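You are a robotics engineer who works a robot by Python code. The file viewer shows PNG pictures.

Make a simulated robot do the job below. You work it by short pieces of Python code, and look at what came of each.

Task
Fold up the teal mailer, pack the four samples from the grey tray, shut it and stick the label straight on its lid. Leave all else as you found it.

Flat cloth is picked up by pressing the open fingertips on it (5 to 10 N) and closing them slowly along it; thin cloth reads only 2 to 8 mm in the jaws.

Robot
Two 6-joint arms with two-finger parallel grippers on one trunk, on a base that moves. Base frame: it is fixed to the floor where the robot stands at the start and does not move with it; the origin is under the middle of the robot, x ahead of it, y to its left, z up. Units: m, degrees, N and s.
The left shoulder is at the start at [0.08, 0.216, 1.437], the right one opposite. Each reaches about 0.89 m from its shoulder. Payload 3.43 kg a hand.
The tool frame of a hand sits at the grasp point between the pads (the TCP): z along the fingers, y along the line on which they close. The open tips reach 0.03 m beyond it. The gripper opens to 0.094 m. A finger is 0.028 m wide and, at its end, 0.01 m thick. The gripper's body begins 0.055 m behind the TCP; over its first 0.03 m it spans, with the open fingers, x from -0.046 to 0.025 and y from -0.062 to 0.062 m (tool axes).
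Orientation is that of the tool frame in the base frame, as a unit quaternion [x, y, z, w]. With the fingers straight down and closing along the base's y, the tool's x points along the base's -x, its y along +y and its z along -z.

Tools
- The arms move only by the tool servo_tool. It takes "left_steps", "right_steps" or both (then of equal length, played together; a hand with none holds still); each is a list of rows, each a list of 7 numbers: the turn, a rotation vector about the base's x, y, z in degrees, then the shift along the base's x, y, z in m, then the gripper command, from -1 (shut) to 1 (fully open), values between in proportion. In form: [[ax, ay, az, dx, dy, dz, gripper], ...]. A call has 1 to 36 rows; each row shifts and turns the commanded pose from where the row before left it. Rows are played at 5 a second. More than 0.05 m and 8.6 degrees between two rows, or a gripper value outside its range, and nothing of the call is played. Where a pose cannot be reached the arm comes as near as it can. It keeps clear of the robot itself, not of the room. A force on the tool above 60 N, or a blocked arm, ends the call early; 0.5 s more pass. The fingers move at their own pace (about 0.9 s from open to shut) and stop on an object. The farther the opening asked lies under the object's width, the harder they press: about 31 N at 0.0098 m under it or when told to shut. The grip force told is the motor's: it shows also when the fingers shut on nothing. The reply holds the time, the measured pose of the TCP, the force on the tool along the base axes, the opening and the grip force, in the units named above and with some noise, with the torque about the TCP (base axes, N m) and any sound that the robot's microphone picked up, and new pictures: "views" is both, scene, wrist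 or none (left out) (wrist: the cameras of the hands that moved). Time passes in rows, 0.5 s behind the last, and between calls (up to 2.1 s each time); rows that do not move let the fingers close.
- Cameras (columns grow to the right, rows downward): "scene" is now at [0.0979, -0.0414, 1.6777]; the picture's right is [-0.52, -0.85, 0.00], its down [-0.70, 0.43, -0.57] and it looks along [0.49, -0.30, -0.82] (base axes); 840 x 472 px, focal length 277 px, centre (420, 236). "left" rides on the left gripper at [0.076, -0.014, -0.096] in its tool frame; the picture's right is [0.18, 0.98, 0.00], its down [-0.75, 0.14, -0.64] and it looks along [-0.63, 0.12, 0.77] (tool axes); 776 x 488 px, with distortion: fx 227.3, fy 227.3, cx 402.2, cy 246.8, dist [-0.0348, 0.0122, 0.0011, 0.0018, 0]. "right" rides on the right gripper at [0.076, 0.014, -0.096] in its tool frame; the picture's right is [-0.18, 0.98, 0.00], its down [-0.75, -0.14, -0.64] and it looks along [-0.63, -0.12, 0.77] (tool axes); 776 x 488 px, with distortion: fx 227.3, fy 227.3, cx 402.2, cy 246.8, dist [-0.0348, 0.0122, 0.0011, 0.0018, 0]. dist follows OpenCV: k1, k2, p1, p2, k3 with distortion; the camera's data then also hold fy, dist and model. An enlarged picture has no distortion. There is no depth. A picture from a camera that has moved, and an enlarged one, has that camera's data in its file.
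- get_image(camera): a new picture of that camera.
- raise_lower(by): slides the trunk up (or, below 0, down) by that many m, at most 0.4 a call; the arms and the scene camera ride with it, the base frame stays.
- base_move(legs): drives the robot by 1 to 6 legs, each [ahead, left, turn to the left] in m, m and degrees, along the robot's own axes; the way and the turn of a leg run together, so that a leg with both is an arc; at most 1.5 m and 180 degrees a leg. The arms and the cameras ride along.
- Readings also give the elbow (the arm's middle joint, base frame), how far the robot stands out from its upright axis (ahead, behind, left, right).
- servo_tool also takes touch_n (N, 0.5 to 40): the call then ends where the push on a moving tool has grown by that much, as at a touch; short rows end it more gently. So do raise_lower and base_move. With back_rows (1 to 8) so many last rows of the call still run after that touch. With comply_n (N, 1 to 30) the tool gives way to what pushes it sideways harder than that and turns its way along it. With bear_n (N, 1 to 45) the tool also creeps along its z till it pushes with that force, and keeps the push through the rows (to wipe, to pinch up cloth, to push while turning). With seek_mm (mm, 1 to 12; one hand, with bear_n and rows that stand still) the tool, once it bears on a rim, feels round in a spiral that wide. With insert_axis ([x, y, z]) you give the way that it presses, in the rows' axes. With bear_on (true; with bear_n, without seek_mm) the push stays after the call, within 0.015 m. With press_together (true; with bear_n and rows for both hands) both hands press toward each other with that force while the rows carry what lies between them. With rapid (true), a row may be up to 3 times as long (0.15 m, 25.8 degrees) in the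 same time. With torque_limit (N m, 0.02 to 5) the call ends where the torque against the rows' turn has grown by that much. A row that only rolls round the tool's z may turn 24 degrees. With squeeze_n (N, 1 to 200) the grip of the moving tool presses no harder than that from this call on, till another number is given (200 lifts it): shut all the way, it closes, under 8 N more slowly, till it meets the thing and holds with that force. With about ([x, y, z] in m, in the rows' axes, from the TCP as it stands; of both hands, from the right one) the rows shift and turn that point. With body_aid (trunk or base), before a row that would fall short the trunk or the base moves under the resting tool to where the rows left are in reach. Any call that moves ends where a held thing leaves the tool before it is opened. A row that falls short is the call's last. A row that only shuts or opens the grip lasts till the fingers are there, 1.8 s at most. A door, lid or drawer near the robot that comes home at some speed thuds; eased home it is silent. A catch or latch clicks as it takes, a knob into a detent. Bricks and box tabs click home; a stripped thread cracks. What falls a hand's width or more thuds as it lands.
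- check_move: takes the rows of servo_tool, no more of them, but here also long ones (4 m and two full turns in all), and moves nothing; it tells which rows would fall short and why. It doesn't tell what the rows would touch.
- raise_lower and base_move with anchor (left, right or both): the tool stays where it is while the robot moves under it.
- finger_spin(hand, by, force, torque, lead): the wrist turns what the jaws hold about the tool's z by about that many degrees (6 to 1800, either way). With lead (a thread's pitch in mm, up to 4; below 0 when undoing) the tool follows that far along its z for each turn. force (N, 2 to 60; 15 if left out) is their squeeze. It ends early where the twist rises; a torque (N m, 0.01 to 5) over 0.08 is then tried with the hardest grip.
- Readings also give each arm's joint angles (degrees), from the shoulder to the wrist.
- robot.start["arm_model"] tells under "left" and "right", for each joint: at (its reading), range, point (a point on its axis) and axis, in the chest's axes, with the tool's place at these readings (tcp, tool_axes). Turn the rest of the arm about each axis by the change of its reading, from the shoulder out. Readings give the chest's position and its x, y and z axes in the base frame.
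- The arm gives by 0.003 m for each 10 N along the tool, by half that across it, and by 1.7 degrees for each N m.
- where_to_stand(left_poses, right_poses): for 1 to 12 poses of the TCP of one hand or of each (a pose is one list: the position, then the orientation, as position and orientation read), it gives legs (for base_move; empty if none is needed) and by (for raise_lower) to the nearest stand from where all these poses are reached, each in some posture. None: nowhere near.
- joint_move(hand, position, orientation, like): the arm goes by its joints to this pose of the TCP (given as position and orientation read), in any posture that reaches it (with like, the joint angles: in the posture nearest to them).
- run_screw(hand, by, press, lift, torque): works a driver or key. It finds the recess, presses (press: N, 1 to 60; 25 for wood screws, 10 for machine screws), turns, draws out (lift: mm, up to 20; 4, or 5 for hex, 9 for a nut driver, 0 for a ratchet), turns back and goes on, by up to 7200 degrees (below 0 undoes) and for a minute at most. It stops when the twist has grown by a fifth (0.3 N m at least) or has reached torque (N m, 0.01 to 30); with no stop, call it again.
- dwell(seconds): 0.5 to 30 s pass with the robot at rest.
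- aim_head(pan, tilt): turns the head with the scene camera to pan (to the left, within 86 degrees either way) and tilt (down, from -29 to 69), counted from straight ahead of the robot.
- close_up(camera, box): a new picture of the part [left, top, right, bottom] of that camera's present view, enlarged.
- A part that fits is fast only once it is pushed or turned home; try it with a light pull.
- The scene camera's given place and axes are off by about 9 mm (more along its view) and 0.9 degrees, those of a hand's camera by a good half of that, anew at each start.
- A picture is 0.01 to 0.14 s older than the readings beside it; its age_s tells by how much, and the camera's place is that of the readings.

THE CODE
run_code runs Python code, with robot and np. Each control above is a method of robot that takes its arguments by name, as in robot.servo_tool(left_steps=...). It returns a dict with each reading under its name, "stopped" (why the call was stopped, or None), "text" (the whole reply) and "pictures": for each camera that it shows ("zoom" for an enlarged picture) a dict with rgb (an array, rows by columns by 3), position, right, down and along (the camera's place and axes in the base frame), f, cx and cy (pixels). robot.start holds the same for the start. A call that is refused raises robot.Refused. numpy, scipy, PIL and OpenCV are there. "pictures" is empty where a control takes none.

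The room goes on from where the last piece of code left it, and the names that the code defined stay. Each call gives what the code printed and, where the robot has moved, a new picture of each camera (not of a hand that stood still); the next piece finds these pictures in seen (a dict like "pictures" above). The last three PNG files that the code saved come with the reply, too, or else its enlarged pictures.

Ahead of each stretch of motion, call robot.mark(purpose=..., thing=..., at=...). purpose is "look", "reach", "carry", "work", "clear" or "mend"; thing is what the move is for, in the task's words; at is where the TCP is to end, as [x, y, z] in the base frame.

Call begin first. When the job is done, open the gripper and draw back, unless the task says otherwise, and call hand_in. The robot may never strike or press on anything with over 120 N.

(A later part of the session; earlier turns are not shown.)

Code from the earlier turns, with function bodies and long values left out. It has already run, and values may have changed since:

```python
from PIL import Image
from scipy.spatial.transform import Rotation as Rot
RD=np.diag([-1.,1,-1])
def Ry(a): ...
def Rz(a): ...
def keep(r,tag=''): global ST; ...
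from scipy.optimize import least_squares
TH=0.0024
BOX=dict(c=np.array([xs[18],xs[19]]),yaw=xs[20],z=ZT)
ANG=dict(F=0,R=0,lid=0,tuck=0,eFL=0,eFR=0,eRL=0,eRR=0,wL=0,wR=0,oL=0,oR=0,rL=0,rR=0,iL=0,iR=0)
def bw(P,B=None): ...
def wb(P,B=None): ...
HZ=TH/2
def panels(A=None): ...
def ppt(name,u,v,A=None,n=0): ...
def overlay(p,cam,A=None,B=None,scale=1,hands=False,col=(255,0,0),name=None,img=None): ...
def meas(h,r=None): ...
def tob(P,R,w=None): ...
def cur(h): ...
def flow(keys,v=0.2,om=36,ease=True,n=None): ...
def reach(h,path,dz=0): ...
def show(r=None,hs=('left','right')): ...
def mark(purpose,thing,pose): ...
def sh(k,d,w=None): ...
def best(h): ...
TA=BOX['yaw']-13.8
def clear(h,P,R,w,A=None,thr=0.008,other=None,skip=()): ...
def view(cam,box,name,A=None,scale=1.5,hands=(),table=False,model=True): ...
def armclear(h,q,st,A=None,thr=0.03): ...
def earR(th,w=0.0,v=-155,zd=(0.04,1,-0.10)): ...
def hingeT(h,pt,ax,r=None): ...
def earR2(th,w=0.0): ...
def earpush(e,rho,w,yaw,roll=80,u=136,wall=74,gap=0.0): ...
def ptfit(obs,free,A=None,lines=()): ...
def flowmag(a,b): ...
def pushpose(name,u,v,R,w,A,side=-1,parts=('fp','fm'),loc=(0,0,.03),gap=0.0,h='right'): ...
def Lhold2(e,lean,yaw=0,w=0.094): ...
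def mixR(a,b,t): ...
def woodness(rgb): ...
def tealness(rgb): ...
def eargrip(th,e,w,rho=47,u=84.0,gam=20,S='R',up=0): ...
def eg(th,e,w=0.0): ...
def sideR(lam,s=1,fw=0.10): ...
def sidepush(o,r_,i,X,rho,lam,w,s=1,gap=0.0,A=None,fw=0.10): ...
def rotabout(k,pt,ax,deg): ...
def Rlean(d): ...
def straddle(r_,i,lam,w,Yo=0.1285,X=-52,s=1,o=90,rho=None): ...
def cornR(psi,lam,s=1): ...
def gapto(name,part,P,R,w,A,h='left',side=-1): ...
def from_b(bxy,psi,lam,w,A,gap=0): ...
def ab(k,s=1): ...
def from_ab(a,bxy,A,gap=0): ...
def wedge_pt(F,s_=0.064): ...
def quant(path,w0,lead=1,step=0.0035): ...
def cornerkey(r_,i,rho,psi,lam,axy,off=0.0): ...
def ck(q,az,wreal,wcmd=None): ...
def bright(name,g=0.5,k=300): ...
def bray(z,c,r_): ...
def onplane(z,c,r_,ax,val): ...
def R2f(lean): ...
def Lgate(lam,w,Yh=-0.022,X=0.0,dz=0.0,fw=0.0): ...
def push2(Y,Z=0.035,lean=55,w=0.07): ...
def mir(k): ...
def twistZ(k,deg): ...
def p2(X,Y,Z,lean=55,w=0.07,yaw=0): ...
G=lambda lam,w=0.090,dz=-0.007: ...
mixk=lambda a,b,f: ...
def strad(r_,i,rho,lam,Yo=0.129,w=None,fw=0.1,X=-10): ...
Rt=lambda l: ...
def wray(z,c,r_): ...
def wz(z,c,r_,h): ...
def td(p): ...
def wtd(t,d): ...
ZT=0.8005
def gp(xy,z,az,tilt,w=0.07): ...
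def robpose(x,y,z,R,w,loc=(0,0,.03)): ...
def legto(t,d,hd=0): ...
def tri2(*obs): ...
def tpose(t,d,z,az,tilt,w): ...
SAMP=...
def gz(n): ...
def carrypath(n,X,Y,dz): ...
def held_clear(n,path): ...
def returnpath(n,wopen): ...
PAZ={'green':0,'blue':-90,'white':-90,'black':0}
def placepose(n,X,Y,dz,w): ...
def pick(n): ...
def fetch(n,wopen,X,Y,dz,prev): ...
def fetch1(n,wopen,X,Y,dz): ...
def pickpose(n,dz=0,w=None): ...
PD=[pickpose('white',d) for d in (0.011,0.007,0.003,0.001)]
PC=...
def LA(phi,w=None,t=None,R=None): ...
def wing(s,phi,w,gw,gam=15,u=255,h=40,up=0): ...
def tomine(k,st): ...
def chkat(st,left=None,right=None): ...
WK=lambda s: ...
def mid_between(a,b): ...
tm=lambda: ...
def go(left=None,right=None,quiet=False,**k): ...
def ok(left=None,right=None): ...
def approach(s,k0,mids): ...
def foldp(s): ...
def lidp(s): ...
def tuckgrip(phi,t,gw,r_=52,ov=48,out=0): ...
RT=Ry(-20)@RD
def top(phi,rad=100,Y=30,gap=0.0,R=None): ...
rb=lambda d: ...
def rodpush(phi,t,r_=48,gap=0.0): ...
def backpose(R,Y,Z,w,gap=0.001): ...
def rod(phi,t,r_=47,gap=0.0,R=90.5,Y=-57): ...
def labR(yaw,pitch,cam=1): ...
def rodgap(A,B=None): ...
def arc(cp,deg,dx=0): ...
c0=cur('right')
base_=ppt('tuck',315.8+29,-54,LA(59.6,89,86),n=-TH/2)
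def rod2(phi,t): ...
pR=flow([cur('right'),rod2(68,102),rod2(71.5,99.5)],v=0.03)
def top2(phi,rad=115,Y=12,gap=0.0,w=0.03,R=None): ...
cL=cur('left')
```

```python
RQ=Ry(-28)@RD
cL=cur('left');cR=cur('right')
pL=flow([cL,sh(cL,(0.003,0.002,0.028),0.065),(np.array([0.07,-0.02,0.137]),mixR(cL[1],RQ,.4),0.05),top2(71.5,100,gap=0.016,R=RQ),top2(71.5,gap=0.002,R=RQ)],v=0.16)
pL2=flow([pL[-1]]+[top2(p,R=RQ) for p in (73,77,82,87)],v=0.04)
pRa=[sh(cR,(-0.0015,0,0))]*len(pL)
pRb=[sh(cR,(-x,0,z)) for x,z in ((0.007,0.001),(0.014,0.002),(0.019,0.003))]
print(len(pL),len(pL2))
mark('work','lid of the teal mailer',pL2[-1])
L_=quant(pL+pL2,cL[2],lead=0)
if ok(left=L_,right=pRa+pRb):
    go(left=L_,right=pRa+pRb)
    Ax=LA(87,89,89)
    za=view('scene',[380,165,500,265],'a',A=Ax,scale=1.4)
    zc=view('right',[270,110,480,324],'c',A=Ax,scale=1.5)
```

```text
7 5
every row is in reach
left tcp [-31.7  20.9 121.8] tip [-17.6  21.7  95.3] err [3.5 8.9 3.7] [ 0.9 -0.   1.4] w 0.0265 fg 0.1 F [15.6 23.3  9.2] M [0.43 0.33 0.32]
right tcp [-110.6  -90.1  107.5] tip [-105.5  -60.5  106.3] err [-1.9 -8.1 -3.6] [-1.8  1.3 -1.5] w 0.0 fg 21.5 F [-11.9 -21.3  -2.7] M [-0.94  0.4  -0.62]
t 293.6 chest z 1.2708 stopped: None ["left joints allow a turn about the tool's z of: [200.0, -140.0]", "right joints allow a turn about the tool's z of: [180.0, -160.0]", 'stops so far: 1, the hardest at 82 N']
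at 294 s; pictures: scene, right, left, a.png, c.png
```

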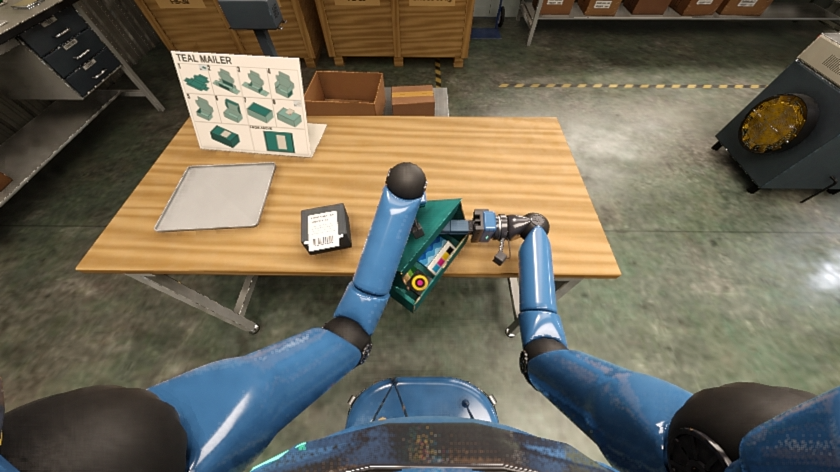

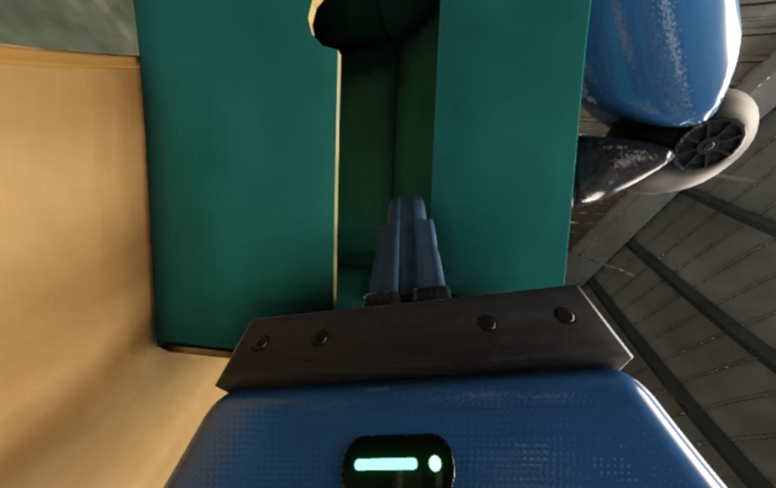

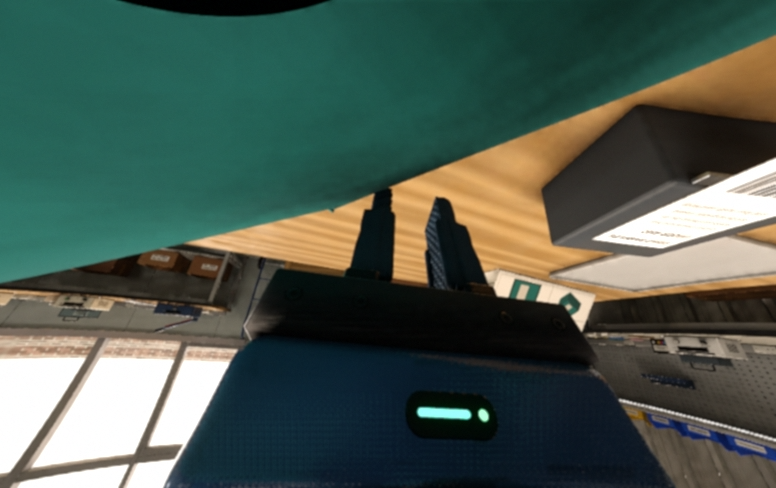

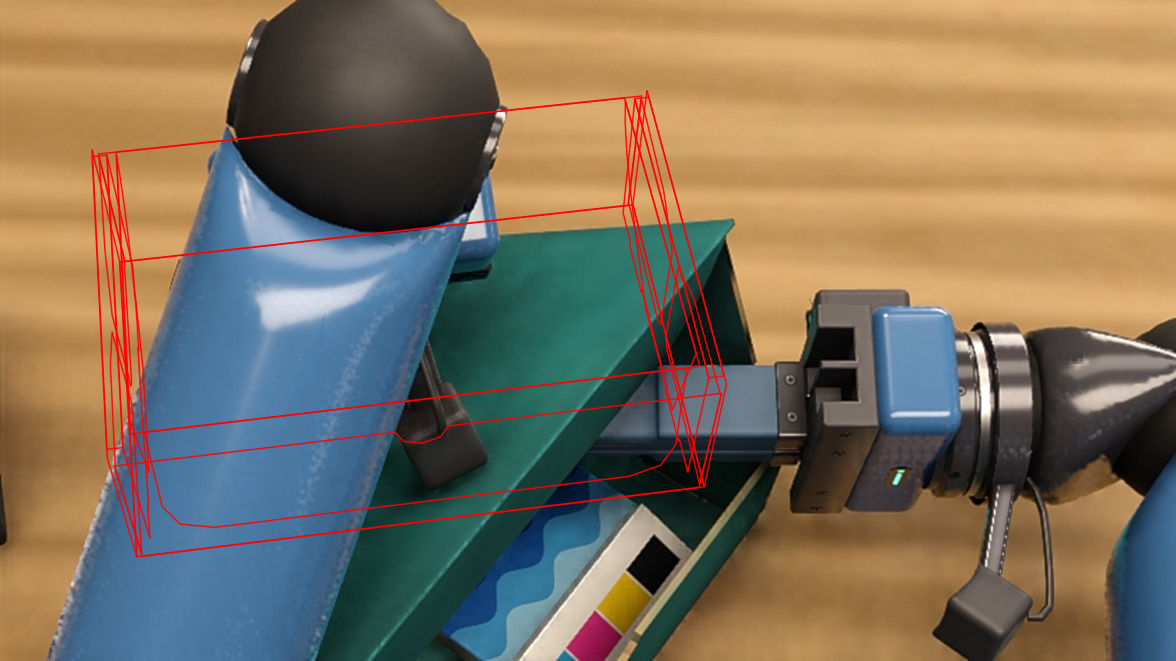

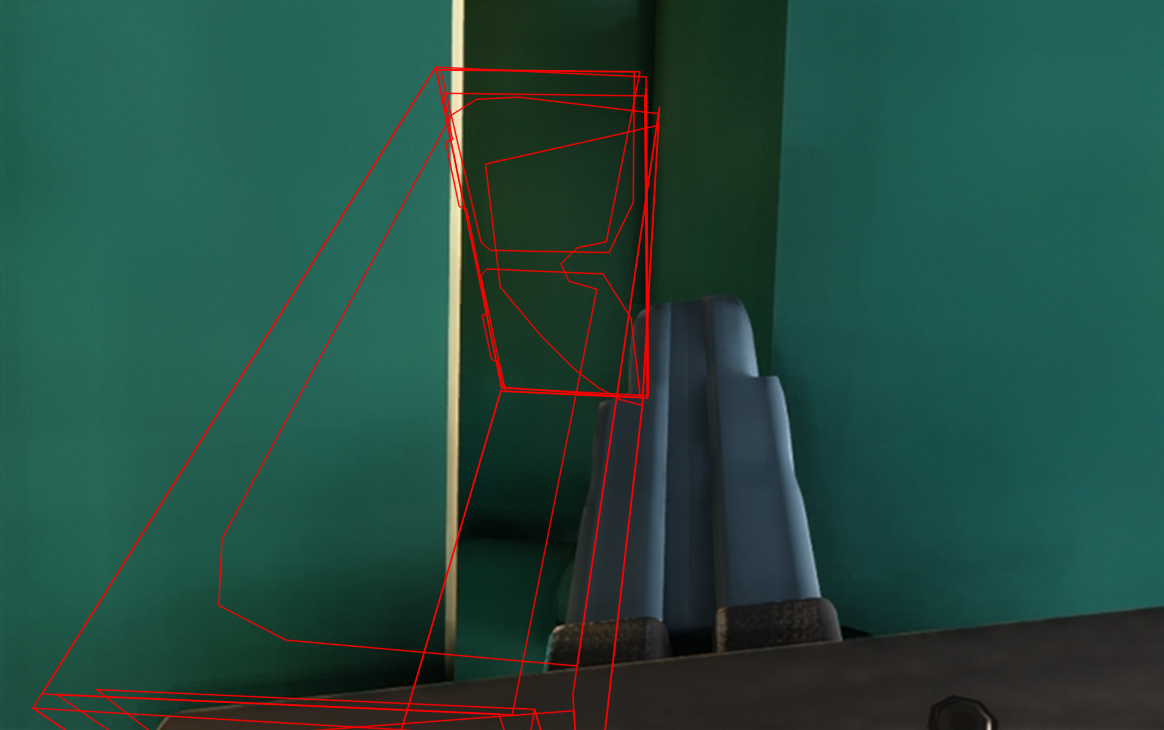

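```python
print(ST['text'])
za=view('scene',[340,170,540,325],'a',model=False,scale=1.5)
zb=view('left',None,'b',model=False,scale=1.5);bright('b',0.7,270)
zc=view('right',None,'c',model=False,scale=1.5);bright('c',0.7,270)
for k in L_: print((k[0]*1e3).round(),((k[0]+k[1][:,2]*.03)*1e3).round(),k[2])
```

```text
time_s: 293.6
left_position: [0.6341, -0.1659, 0.9223]
left_orientation: [0.093, 0.966, -0.015, 0.242]
left_ft_force: [20.2, 19.5, 9.2]
left_moment: [0.49, 0.23, 0.32]
left_gripper_width: 0.0265
left_finger_force: 0.1
left_joint angles: [-24.6, 21.5, 0.0, 104.4, -16.4, -102.1, 27.0]
left_elbow: [0.3426, 0.0444, 0.9462]
right_position: [0.5336, -0.2577, 0.908]
right_orientation: [0.062, 0.718, 0.663, 0.203]
right_ft_force: [-16.1, -18.3, -2.7]
right_moment: [-0.83, 0.59, -0.62]
right_gripper_width: 0.0
right_finger_force: 21.5
right_joint angles: [8.1, 12.5, 0.0, 82.6, 88.3, -96.4, -7.4]
right_elbow: [0.1748, -0.2954, 0.9267]
left joints allow a turn about the tool's z of: [200.0, -140.0]
right joints allow a turn about the tool's z of: [180.0, -160.0]
trunk travel left (down, up): [-0.603, 0.237]
robot x, y, heading: [0.0755, -0.0134, -20.0]
stands out: [0.609, 0.364, 0.38, 0.373]
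chest position: [0.0745, -0.0109, 1.2708]
chest axes: [[0.9389, -0.3442, 0.0], [0.3442, 0.9389, -0.0004], [0.0002, 0.0003, 1.0]]
head pan, tilt: [0.1, 58.0]
stops so far: 1, the hardest at 82 N
[ 98. -35. 101.] [102. -35.  71.] 0.07
[ 92. -30. 124.] [ 97. -30.  95.] 0.059724412357964836
[ 65. -18. 139.] [ 74. -18. 110.] 0.04823863825205126
[ 39.  -4. 150.] [ 50.  -4. 121.] 0.039095791749091745
[ 11.   8. 157.] [ 24.   8. 130.] 0.03
[-16.  12. 157.] [ -2.  12. 131.] 0.03
[-28.  12. 150.] [-14.  12. 124.] 0.03
[-30.  12. 147.] [-16.  12. 120.] 0.03
[-32.  12. 139.] [-18.  12. 112.] 0.03
[-34.  12. 130.] [-20.  12. 104.] 0.03
[-35.  12. 122.] [-21.  12.  95.] 0.03
[-35.  12. 118.] [-21.  12.  92.] 0.03
at 294 s; pictures: a.png, b.png, c.png
```

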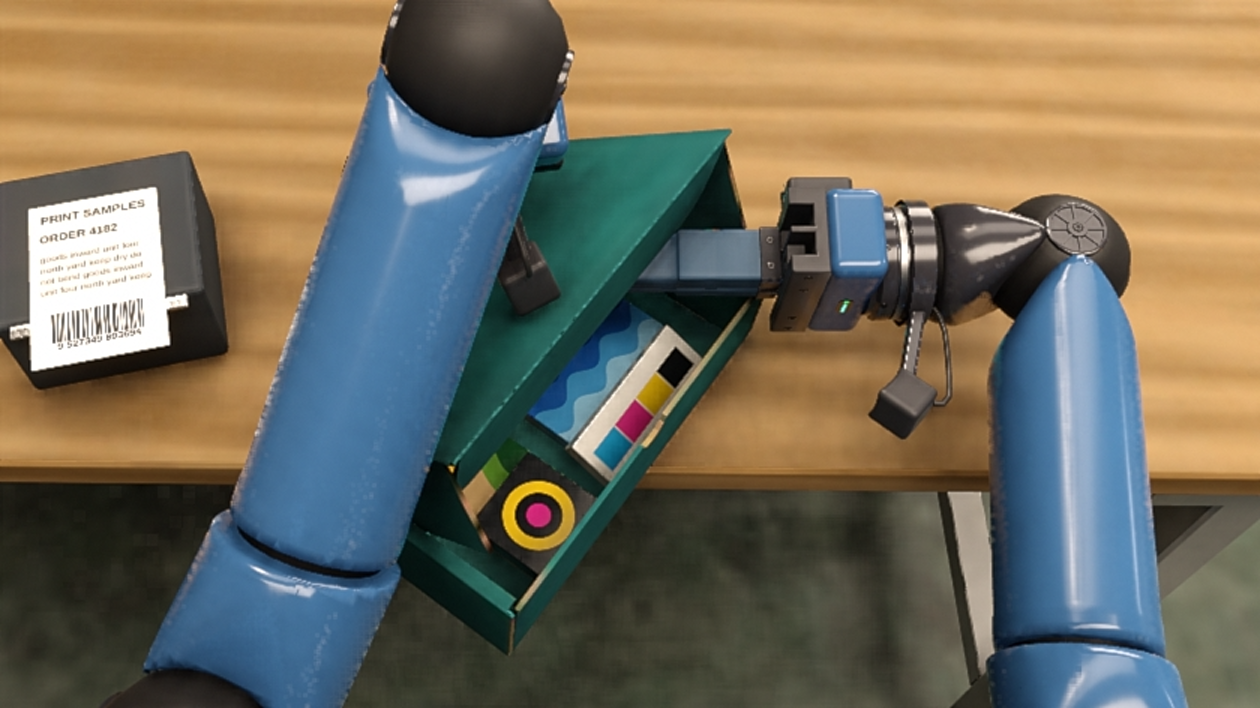

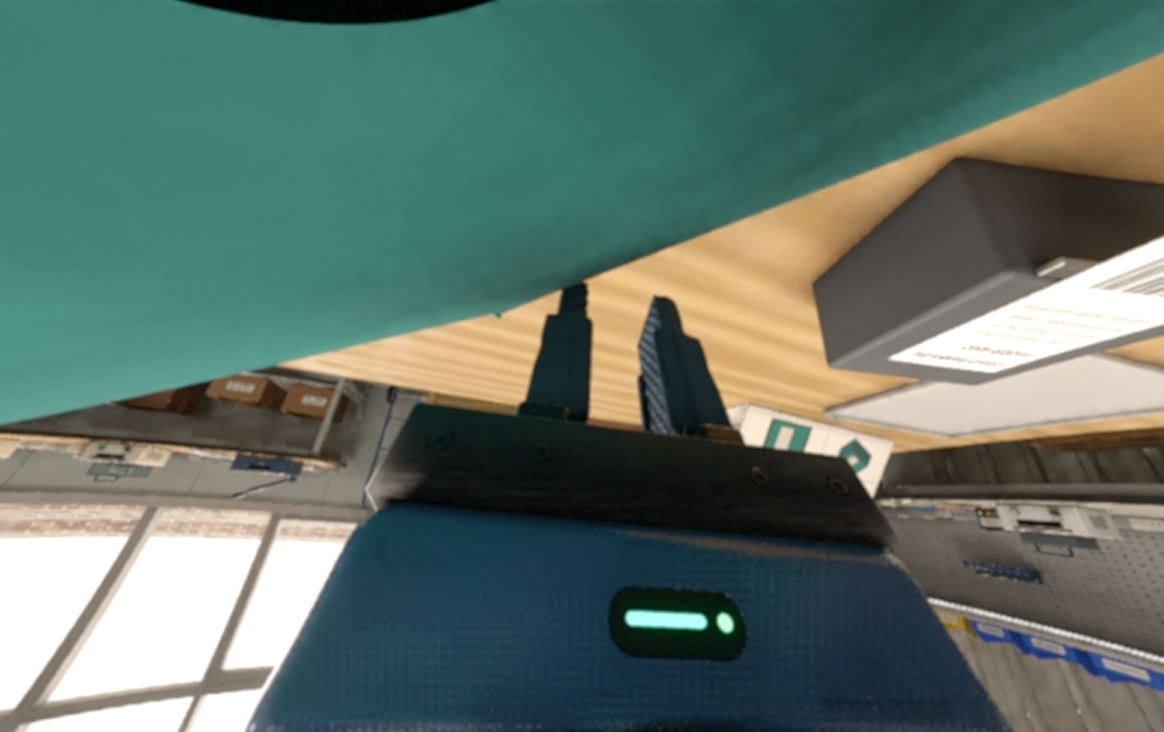

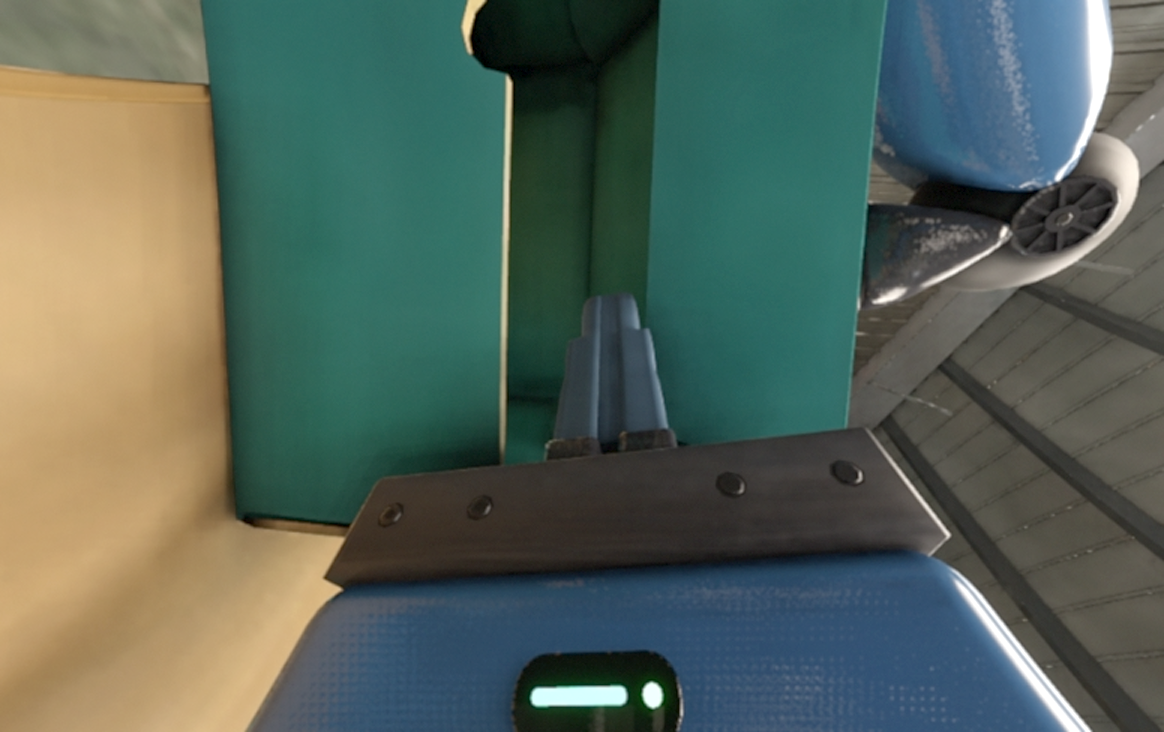

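```python
BOLD=dict(BOX);BOLD['c']=BOX['c'].copy()
p1=wz(za,513,612,ZT+0.08);p2=wz(za,757,295,ZT+0.08);print(td(p1),td(p2),np.linalg.norm(p1-p2))
yw=np.degrees(np.arctan2(*(p1-p2)[1::-1]))-90;c=(p1+p2)[:2]/2+0.082*np.array([np.cos(np.radians(yw)),np.sin(np.radians(yw))])
BOX.update(c=c,yaw=yw);print(BOX)
obs=[(za,513,612,'oL',-82,204.3),(za,511,654,'oL',-82,125.2),(za,731,130,'lid',315.8,-114.9),(za,452,470,'lid',315.8,114.9),(za,650,433,'F',-148.3,0),
(zc,236,517,'F',-82,-122.8),(zc,508,75,'F',-159.1,-10.8),(zb,498,316,'oR',82,-204.3)]
A3,B3=ptfit(obs,['x','y','yaw','F','R','lid'],A=LA(45,89,100))
BOX.update(B3);print(BOX,td(np.r_[BOX['c'],ZT]))
for s in ((-82,-125),(-82,125),(82,125),(82,-125)): print(s,td(bw(np.r_[s,0]/1e3)))
for z,n in ((za,'a'),(zb,'b'),(zc,'c')):
    im=overlay(z,z['cam'],A=A3,scale=z['scale']);Image.fromarray(im).save(n+'.png')
show()
for h in ('left','right'):
    P,R,w=tob(*meas(h));print(h,R.round(2),clear(h,wb(best(h)),R,w,A=A3,thr=0.015))
```

```text
[ 0.561  -0.1116] [0.4253 0.0757] 0.23127495248208263
{'c': array([ 0.5203, -0.1581]), 'yaw': np.float64(33.11820017656591), 'z': 0.8005}
{'x': 8.5, 'y': -7.7, 'yaw': 0.1, 'F': 88.7, 'R': 99.5, 'lid': 37.5} res [3.1 1.5 2.3 3.8 1.7 2.3 2.3 7.2]
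{'c': array([ 0.5288, -0.1658]), 'yaw': np.float64(33.2628068721575), 'z': 0.8005} [0.5554 0.0409]
(-82, -125) [0.4157 0.0944]
(-82, 125) [ 0.5619 -0.1084]
(82, 125) [ 0.695  -0.0125]
(82, -125) [0.5488 0.1903]
left tcp [ 88.  -57.8 121.8] tip [ 98.4 -67.3  95.3] err [8.8 3.8 3.7] [ 0.6 -0.7  1.4] w 0.0265 fg 0.1 F [27.6  5.2  9.2] M [ 0.54 -0.08  0.32]
right tcp [-46.4 -79.5 107.5] tip [-21.8 -62.4 106.3] err [-7.1 -4.3 -3.6] [-0.3  2.2 -1.5] w 0.0 fg 21.5 F [-23.5  -6.5  -2.7] M [-0.37  0.95 -0.62]
t 293.6 chest z 1.2708 stopped: None ["left joints allow a turn about the tool's z of: [200.0, -140.0]", "right joints allow a turn about the tool's z of: [180.0, -160.0]", 'stops so far: 1, the hardest at 82 N']
left [[-0.63  0.69  0.35]
 [ 0.62  0.72 -0.32]
 [-0.47  0.02 -0.88]] {'fm-R': 12.4, 'fm-lid': 11.1, 'cam-lid': -1.2, 'cam-tuck': 2.3}
right [[-0.56 -0.09  0.82]
 [ 0.8   0.19  0.57]
 [-0.21  0.98 -0.04]] {'fp-tuck': 2.3, 'fp-wR': 2.4, 'fm-F': 13.3, 'fm-wR': 2.4, 'body-F': -0.5, 'body-tuck': 10.3, 'body-eFR': 0.4, 'body-wR': 13.1, 'body-oR': -0.8, 'body-rR': 3.9, 'body-iR': 6.5}
at 294 s; pictures: a.png, b.png, c.png
```

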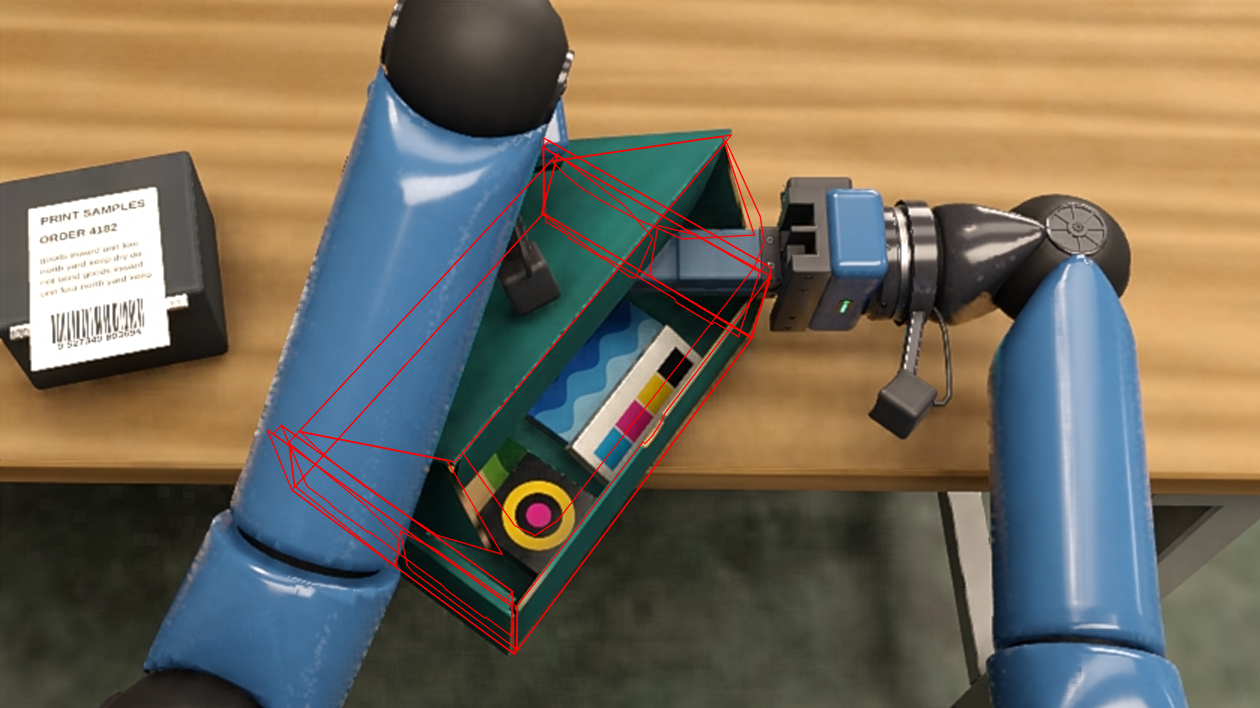

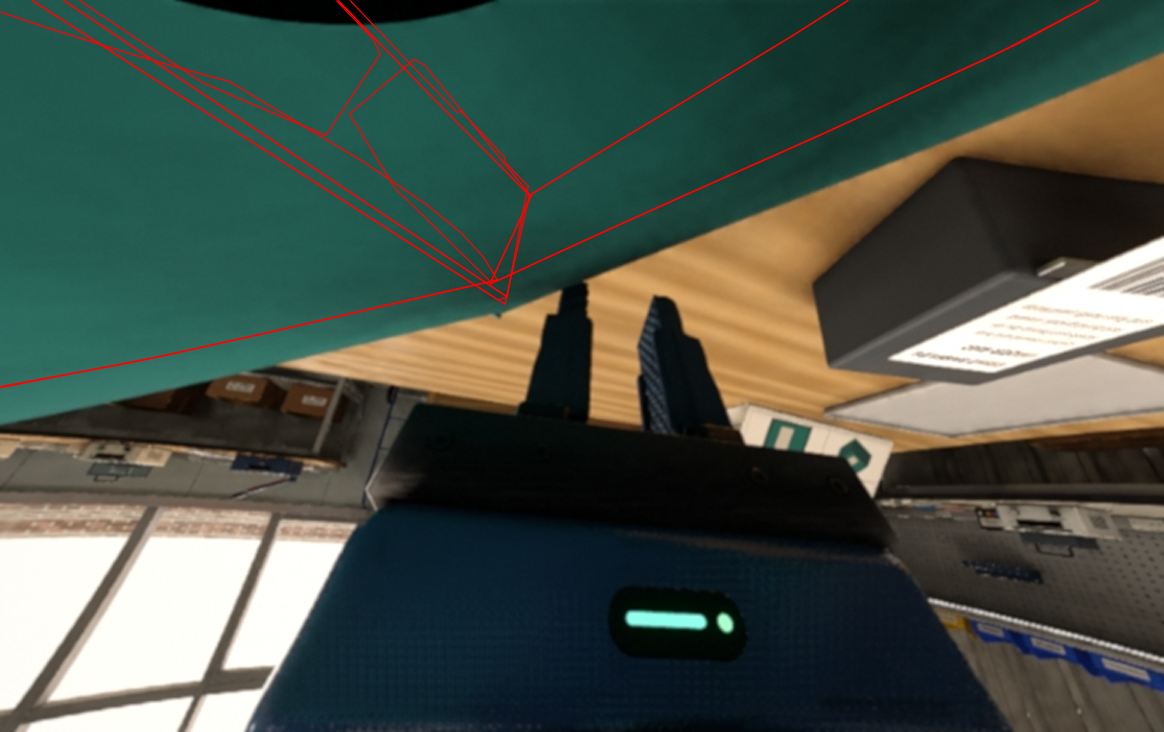

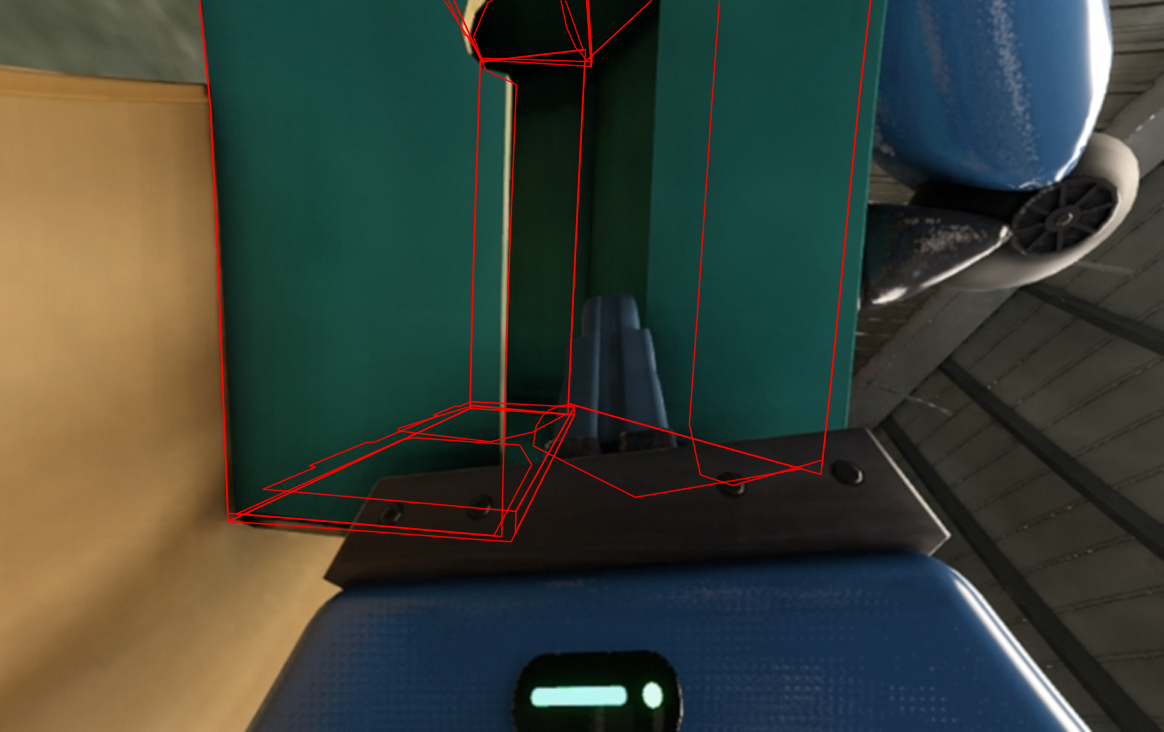

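```python
def lnfit(obs,lines,free,A=None,reg=0.01):
    A={**ANG,**(A or {})};B=dict(BOX)
    def un(x):
        A2=dict(A);B2=dict(B);B2['c']=B['c'].copy()
        for n,v in zip(free,x):
            if n=='x':B2['c'][0]+=v/1e3
            elif n=='y':B2['c'][1]+=v/1e3
            elif n=='yaw':B2['yaw']+=v
            else:A2[n]+=v
        return A2,B2
    rs=[wray(*o[:3]) for o in obs];rl=[wray(*o[:3]) for o in lines]
    def res(x):
        A2,B2=un(x);PN=panels(A2);out=[]
        W=lambda n,u,v: bw(PN[n][1]@np.array([u/1e3,v/1e3,HZ])+PN[n][2],B2)
        for o,(oo,d) in zip(obs,rs):
            d=d/np.linalg.norm(d);e=W(*o[3:6])-oo;out+=list((e-d*(e@d))*1e3)
        for o,(oo,d) in zip(lines,rl):
            a=W(o[3],*o[4]);b=W(o[3],*o[5]);n=np.cross(d,b-a);out.append((a-oo)@n/np.linalg.norm(n)*1e3)
        return np.r_[out,x*reg]
    s=least_squares(res,np.zeros(len(free)));A2,B2=un(s.x);k=3*len(obs)
    print({n:round(float(A2[n] if n in A2 else v),1) for n,v in zip(free,s.x)},'res',np.linalg.norm(s.fun[:k].reshape(-1,3),axis=1).round(1),s.fun[k:k+len(lines)].round(1))
    return A2,B2
HGL=('R',(158.6,-100),(158.6,100));LED=('lid',(315.8,-100),(315.8,100));TED=('tuck',(386.5,-90),(386.5,90));FTP=('F',(-159.1,-100),(-159.1,100));FBT=('F',(-82,-100),(-82,100))
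lines=[(zb,1164,55)+HGL,(zb,600,277)+HGL,(zc,595,80)+HGL,(zc,588,280)+HGL,(zc,884,5)+LED,(zc,848,420)+LED,(zc,657,5)+TED,(zc,646,320)+TED,(zc,510,100)+FTP,(zc,503,450)+FTP,(zc,205,20)+FBT,(zc,233,480)+FBT,(za,600,300)+LED,
       (zb,5,420,'lid',(158.6,-114.9),(315.8,-114.9)),(za,570,140,'lid',(158.6,-114.9),(315.8,-114.9)),(za,405,570,'oL',(-82,125.2),(82,125.2))]
A3,B3=lnfit(obs,lines,['x','y','yaw','F','R','lid','tuck'],A={**A3,'tuck':125})
BOX.update(B3);ANG.update(A3);print(BOX,td(np.r_[BOX['c'],ZT]))
for z,n in ((za,'a'),(zb,'b'),(zc,'c')):
    im=overlay(z,z['cam'],A=A3,scale=z['scale']);Image.fromarray(im).save(n+'.png')
show()
for h in ('left','right'):
    P,R,w=tob(*meas(h));print(h,R.round(2),clear(h,wb(best(h)),R,w,A=A3,thr=0.015))
print(ppt('tuck',386.5,0),ppt('lid',315.8,0),[ppt('wR',*p) for p in ((286,-183),(227,-183),(200,-165.5))])
```

```text
{'x': 0.5, 'y': -1.1, 'yaw': 0.0, 'F': 88.4, 'R': 93.7, 'lid': 45.3, 'tuck': 113.4} res [3.7 2.6 3.5 5.4 2.3 1.7 2.6 6.6] [ -7.7  -9.7  -6.1  -8.4  -8.6 -11.2   1.2  -1.2   1.   -0.1  -0.5  -1.4   5.9   4.2   6.   -0.4]
{'c': array([ 0.5293, -0.1669]), 'yaw': np.float64(33.27917477784618), 'z': 0.8005} [0.5545 0.0417]
left tcp [ 88.2 -56.7 121.8] tip [ 98.6 -66.2  95.3] err [8.8 3.8 3.7] [ 0.6 -0.7  1.4] w 0.0265 fg 0.1 F [27.6  5.2  9.2] M [ 0.54 -0.08  0.32]
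right tcp [-46.2 -78.3 107.5] tip [-21.6 -61.2 106.3] err [-7.1 -4.3 -3.6] [-0.3  2.2 -1.5] w 0.0 fg 21.5 F [-23.5  -6.5  -2.7] M [-0.37  0.95 -0.62]
t 293.6 chest z 1.2708 stopped: None ["left joints allow a turn about the tool's z of: [200.0, -140.0]", "right joints allow a turn about the tool's z of: [180.0, -160.0]", 'stops so far: 1, the hardest at 82 N']
left [[-0.63  0.7   0.35]
 [ 0.62  0.72 -0.32]
 [-0.47  0.02 -0.88]] {'fm-R': 11.0, 'fm-lid': 5.6, 'cam-lid': -1.2, 'cam-tuck': 0.2}
right [[-0.56 -0.09  0.82]
 [ 0.8   0.19  0.57]
 [-0.21  0.98 -0.04]] {'fp-tuck': -1.1, 'fp-wR': 6.6, 'fm-F': 13.4, 'fm-tuck': 4.5, 'fm-wR': 5.8, 'body-F': -1.1, 'body-eFR': -0.8, 'body-oR': -1.0, 'body-rR': 2.7, 'body-iR': 5.6}
[-0.0629  0.      0.1134] [-0.0416  0.      0.1808] [array([-0.0638, -0.1161,  0.1099]), array([-0.0192, -0.1161,  0.0711]), array([ 0.0126, -0.1158,  0.0666])]
at 294 s; pictures: a.png, b.png, c.png
```

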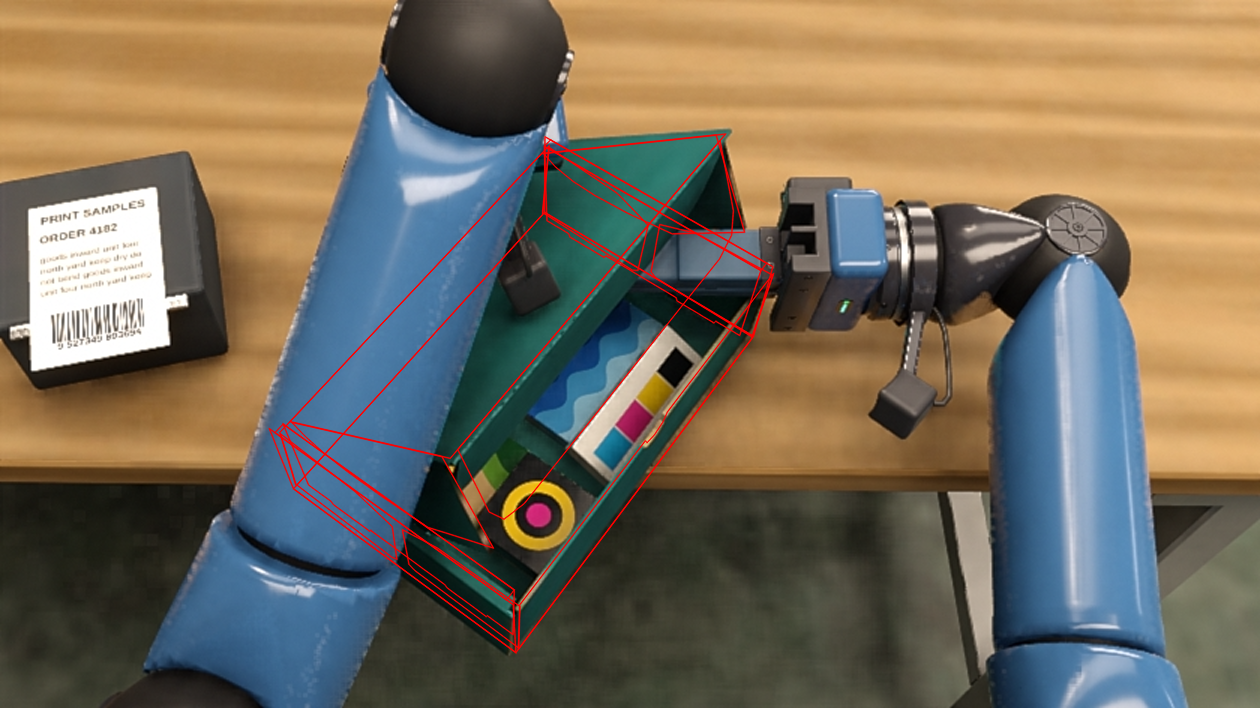

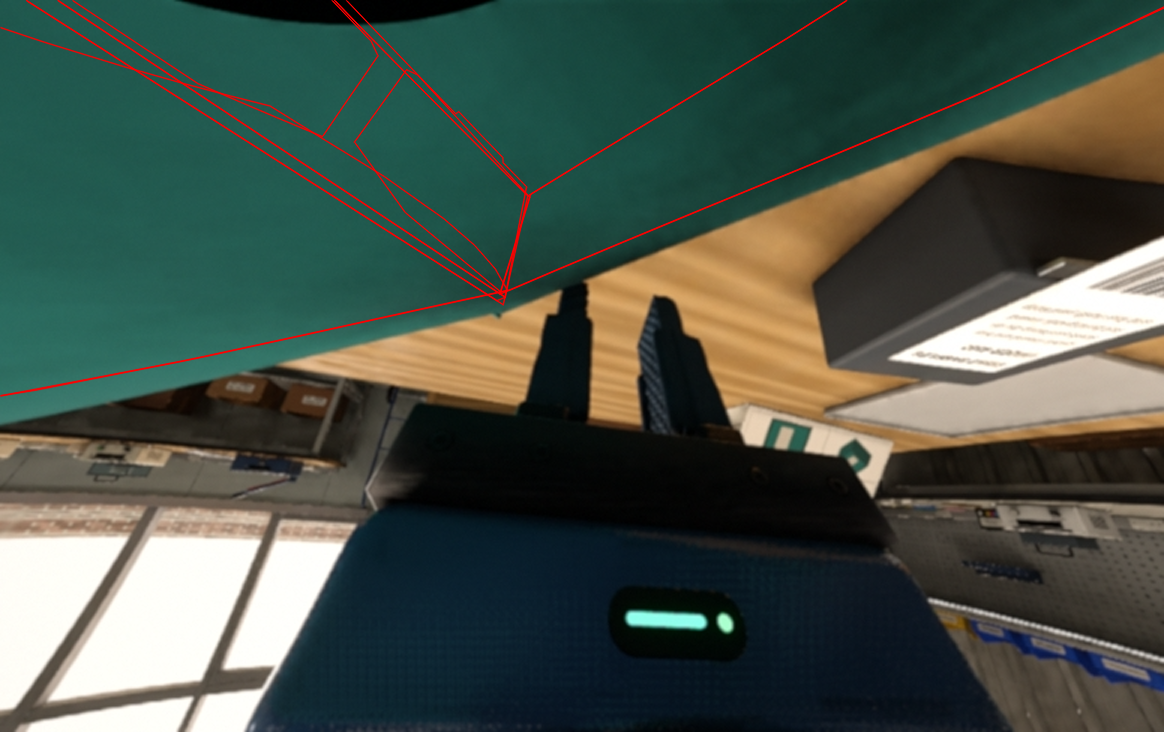

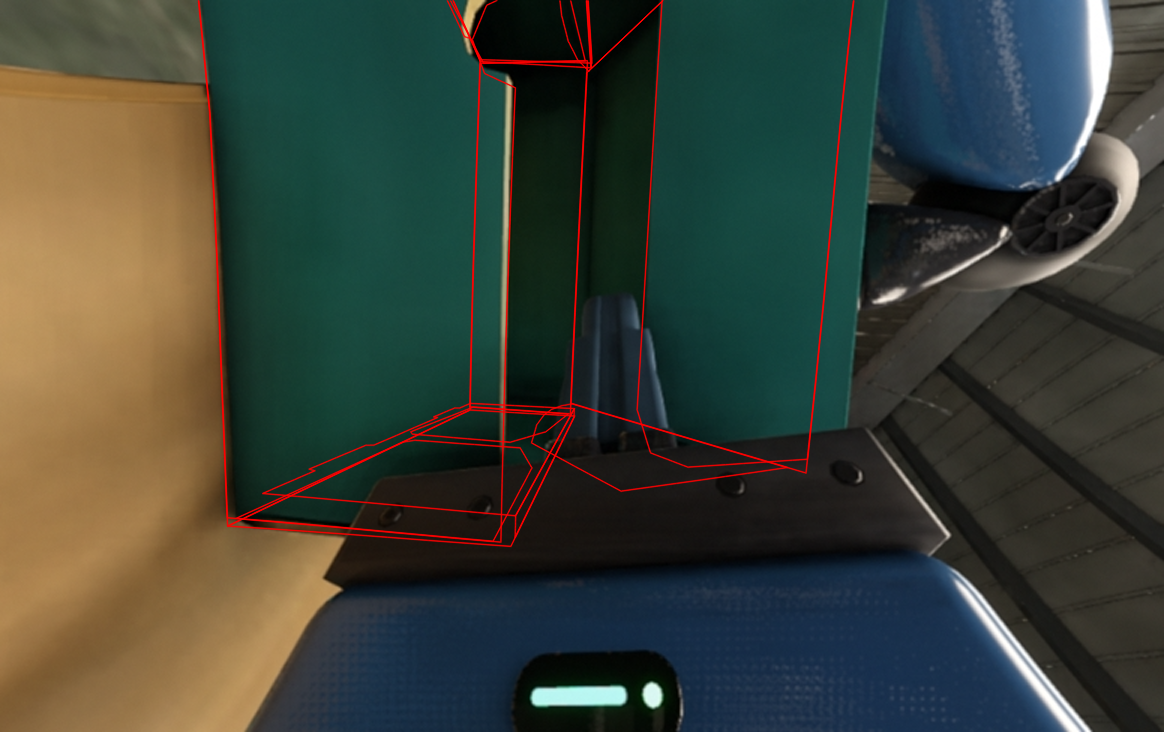

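```python
zd=view('scene',[380,190,480,315],'d',model=False,scale=1.6);bright('d',0.6,290)
print(zd['rgb'].shape)
```

```text
(472, 840, 3)
at 294 s; pictures: d.png
```

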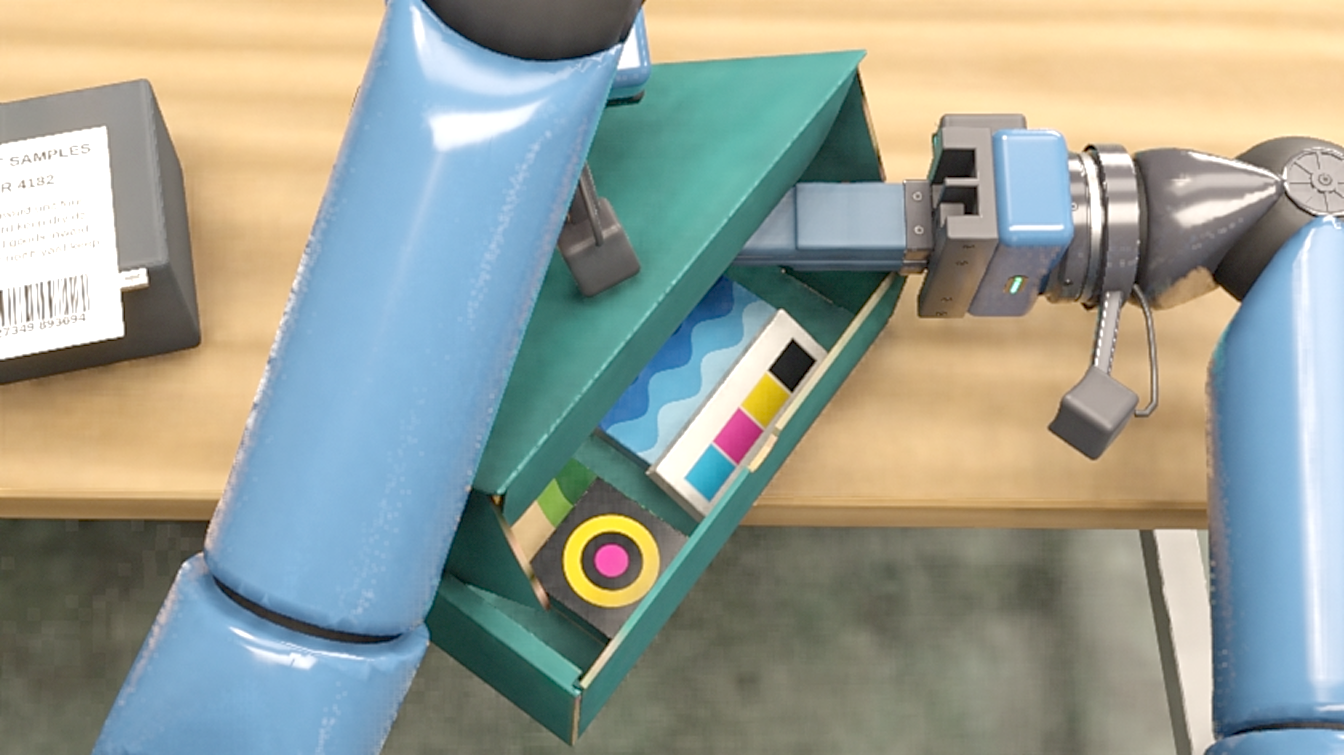

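```python
def fit6(obs,lines,free,A=None,reg=0.01):
    A={**ANG,**(A or {})}
    def un(x):
        A2=dict(A)
        for n,v in zip(free,x[6:]): A2[n]+=v
        return A2,Rot.from_rotvec(np.radians(x[3:6])).as_matrix(),x[:3]/1e3
    rs=[wray(*o[:3]) for o in obs];rl=[wray(*o[:3]) for o in lines]
    def res(x):
        A2,Q,T=un(x);PN=panels(A2);out=[]
        W=lambda n,u,v: bw(Q@(PN[n][1]@np.array([u/1e3,v/1e3,HZ])+PN[n][2])+T)
        for o,(oo,d) in zip(obs,rs):
            d=d/np.linalg.norm(d);e=W(*o[3:6])-oo;out+=list((e-d*(e@d))*1e3)
        for o,(oo,d) in zip(lines,rl):
            a=W(o[3],*o[4]);b=W(o[3],*o[5]);n=np.cross(d,b-a);out.append((a-oo)@n/np.linalg.norm(n)*1e3)
        return np.r_[out,x*reg]
    s=least_squares(res,np.zeros(6+len(free)));A2,Q,T=un(s.x);k=3*len(obs)
    print('T',s.x[:3].round(1),'rot',s.x[3:6].round(1),{n:round(float(A2[n]),1) for n in free},'res',np.linalg.norm(s.fun[:k].reshape(-1,3),axis=1).round(1),s.fun[k:k+len(lines)].round(1))
    return A2,Q,T
obs6=[(zd,577,692,'oL',-82,204.3),(zd,574,744,'oL',-82,125.2),(zd,864,52,'lid',315.8,-114.9),(zd,501,494,'lid',315.8,114.9),(zd,768,455,'F',-148.3,0),(zd,546,606,'wL',286,183),
(zc,236,517,'F',-82,-122.8),(zc,508,75,'F',-159.1,-10.8),(zb,498,316,'oR',82,-204.3)]
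lines6=[l for l in lines if l[0] is not za]+[(zd,722,275)+TED,(zd,598,428)+TED,(zd,660,64,'lid',(158.6,-114.9),(315.8,-114.9)),(zd,432,645,'oL',(-82,125.2),(82,125.2)),(zd,450,577,'oL',(-82,204.3),(82,204.3))]
A4,Q4,T4=fit6(obs6,lines6,['F','R','lid','tuck'],A={'tuck':135})
for s in ((-82,-125),(-82,125),(82,125),(82,-125),(0,0)):
    p=bw(Q4@np.r_[s,0]/1e3+T4);print(s,td(p).round(3),round((p[2]-ZT)*1e3,1))
for h in ('left','right'):
    P,R,w=tob(*meas(h));P=wb(best(h));print(h,clear(h,Q4.T@(P-T4),Q4.T@R,w,A=A4,thr=0.015))
print(ppt('tuck',386.5,0,A4),ppt('lid',315.8,0,A4),[ppt('wR',*p,A4) for p in ((286,-183),(227,-183),(200,-165.5))])
```

```text
T [1.6 0.7 4.8] rot [-0.8 -3.7  0. ] {'F': 89.3, 'R': 91.3, 'lid': 46.0, 'tuck': 136.3} res [2.  1.3 0.4 1.8 2.2 1.4 1.3 0.7 2.2] [-1.6 -2.2  2.2  1.8 -2.2 -3.2  1.6  0.1 -0.  -0.1  0.5  0.6  0.3 -0.3  0.2  0.8  4.2 -4.2]
(-82, -125) [0.417 0.096] 1.3
(-82, 125) [ 0.563 -0.107] -2.2
(82, 125) [ 0.696 -0.012] 8.3
(82, -125) [0.55  0.191] 11.8
(0, 0) [0.556 0.042] 4.8
left {'fm-R': 0.1, 'fm-lid': -1.1, 'body-lid': 11.3, 'cam-lid': -0.9, 'cam-tuck': 1.3}
right {'fp-tuck': -1.0, 'fp-wR': 4.7, 'fm-F': 12.8, 'fm-tuck': 7.1, 'fm-wR': 5.6, 'fm-rR': 13.9, 'fm-iR': 14.9, 'body-F': 0.0, 'body-eFR': -0.9, 'body-oR': -1.1, 'body-rR': 1.0, 'body-iR': 4.1}
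[-0.0308  0.      0.114 ] [-0.0351  0.      0.1845] [array([-0.0594, -0.1161,  0.1143]), array([-0.0161, -0.1161,  0.0743]), array([ 0.0156, -0.1158,  0.0688])]
at 294 s; pictures: none, as the robot has not moved
```

```python
def inbox(z,c,r_,h):
    o,d=wray(z,c,r_);o=Q4.T@(wb(o)-T4);d=Q4.T@(Rz(-BOX['yaw'])@d);return ((o+d*(h-o[2])/d[2])*1e3).round(0)
for n,pts,hs in (('black',[(598,478),(531,563),(610,640),(688,537)],(0.012,0.02,0.03)),('white',[(783,310),(826,352),(700,515),(650,470)],(0.025,0.035,0.045)),('blue',[(724,278),(597,428)],(0.025,0.035))):
    for h in hs: print(n,h,[inbox(zd,*p,h)[:2].tolist() for p in pts])
for k in ('PL3','PC'): pass
print(PAZ if 'PAZ' in globals() else None, PC if not isinstance(PC,list) else len(PC))
pole=np.array([-0.082,-0.125,0.0])
def swing(k,deg,dv=(0,0,0)):
    return sh(rotabout(k,pole,(0,0,1),-deg),dv)
dvec=Rz(TA-BOX['yaw'])@np.array([1,0,0.]);print('d dir',dvec, td(bw(dvec*0.1))-td(bw([0,0,0])))
cL,cR=cur('left'),cur('right')
for deg in (24,48,54):
    print(deg,'centre',td(bw(swing((np.zeros(3),np.eye(3),0),deg)[0])).round(3),reach('left',flow([cL,swing(cL,deg)])),reach('right',flow([cR,swing(cR,deg)])))
pL=[swing(cL,a) for a in np.arange(4,49,4)];pR=[swing(cR,a) for a in np.arange(4,49,4)]
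ok(left=pL,right=pR)
```

```text
black 0.012 [[-21.0, 29.0], [-21.0, 78.0], [-69.0, 85.0], [-69.0, 27.0]]
black 0.02 [[-23.0, 32.0], [-23.0, 80.0], [-70.0, 87.0], [-70.0, 30.0]]
black 0.03 [[-25.0, 35.0], [-25.0, 83.0], [-72.0, 90.0], [-71.0, 34.0]]
white 0.025 [[-42.0, -86.0], [-70.0, -80.0], [-69.0, 20.0], [-40.0, 17.0]]
white 0.035 [[-44.0, -80.0], [-71.0, -74.0], [-71.0, 24.0], [-42.0, 20.0]]
white 0.045 [[-46.0, -75.0], [-73.0, -69.0], [-72.0, 28.0], [-44.0, 24.0]]
blue 0.025 [[-11.0, -83.0], [-9.0, 15.0]]
blue 0.035 [[-13.0, -78.0], [-12.0, 18.0]]
{'green': 0, 'blue': -90, 'white': -90, 'black': 0} 28
d dir [ 0.5845 -0.8114  0.    ] [0.  0.1]
24 centre [0.564 0.103] {'bad': [], 'lo': array([ -25.,   22.,   91.,  -13., -100.,    5.]), 'hi': array([-21.,  29., 103.,  -3., -92.,  24.]), 'step': np.float64(8.0)} {'bad': [], 'lo': array([  5.,   4.,  83.,  87., -93.,  -9.]), 'hi': array([  7.,  12.,  93.,  90., -71.,  -6.]), 'step': np.float64(9.0)}
48 centre [0.548 0.163] {'bad': [], 'lo': array([ -25.,   22.,   71.,  -14., -100.,  -18.]), 'hi': array([-21.,  40., 103.,   9., -85.,  25.]), 'step': np.float64(7.0)} {'bad': [], 'lo': array([ -1.,  -3.,  82.,  81., -94.,  -9.]), 'hi': array([  7.,  12., 101.,  90., -42.,  -1.]), 'step': np.float64(9.0)}
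54 centre [0.54  0.177] {'bad': [], 'lo': array([ -25.,   22.,   65.,  -14., -100.,  -24.]), 'hi': array([-21.,  43., 103.,  11., -83.,  25.]), 'step': np.float64(7.0)} {'bad': [], 'lo': array([ -3.,  -4.,  82.,  78., -94.,  -9.]), 'hi': array([  7.,  12., 102.,  90., -34.,   1.]), 'step': np.float64(9.0)}
every row is in reach
at 294 s; pictures: scene
```

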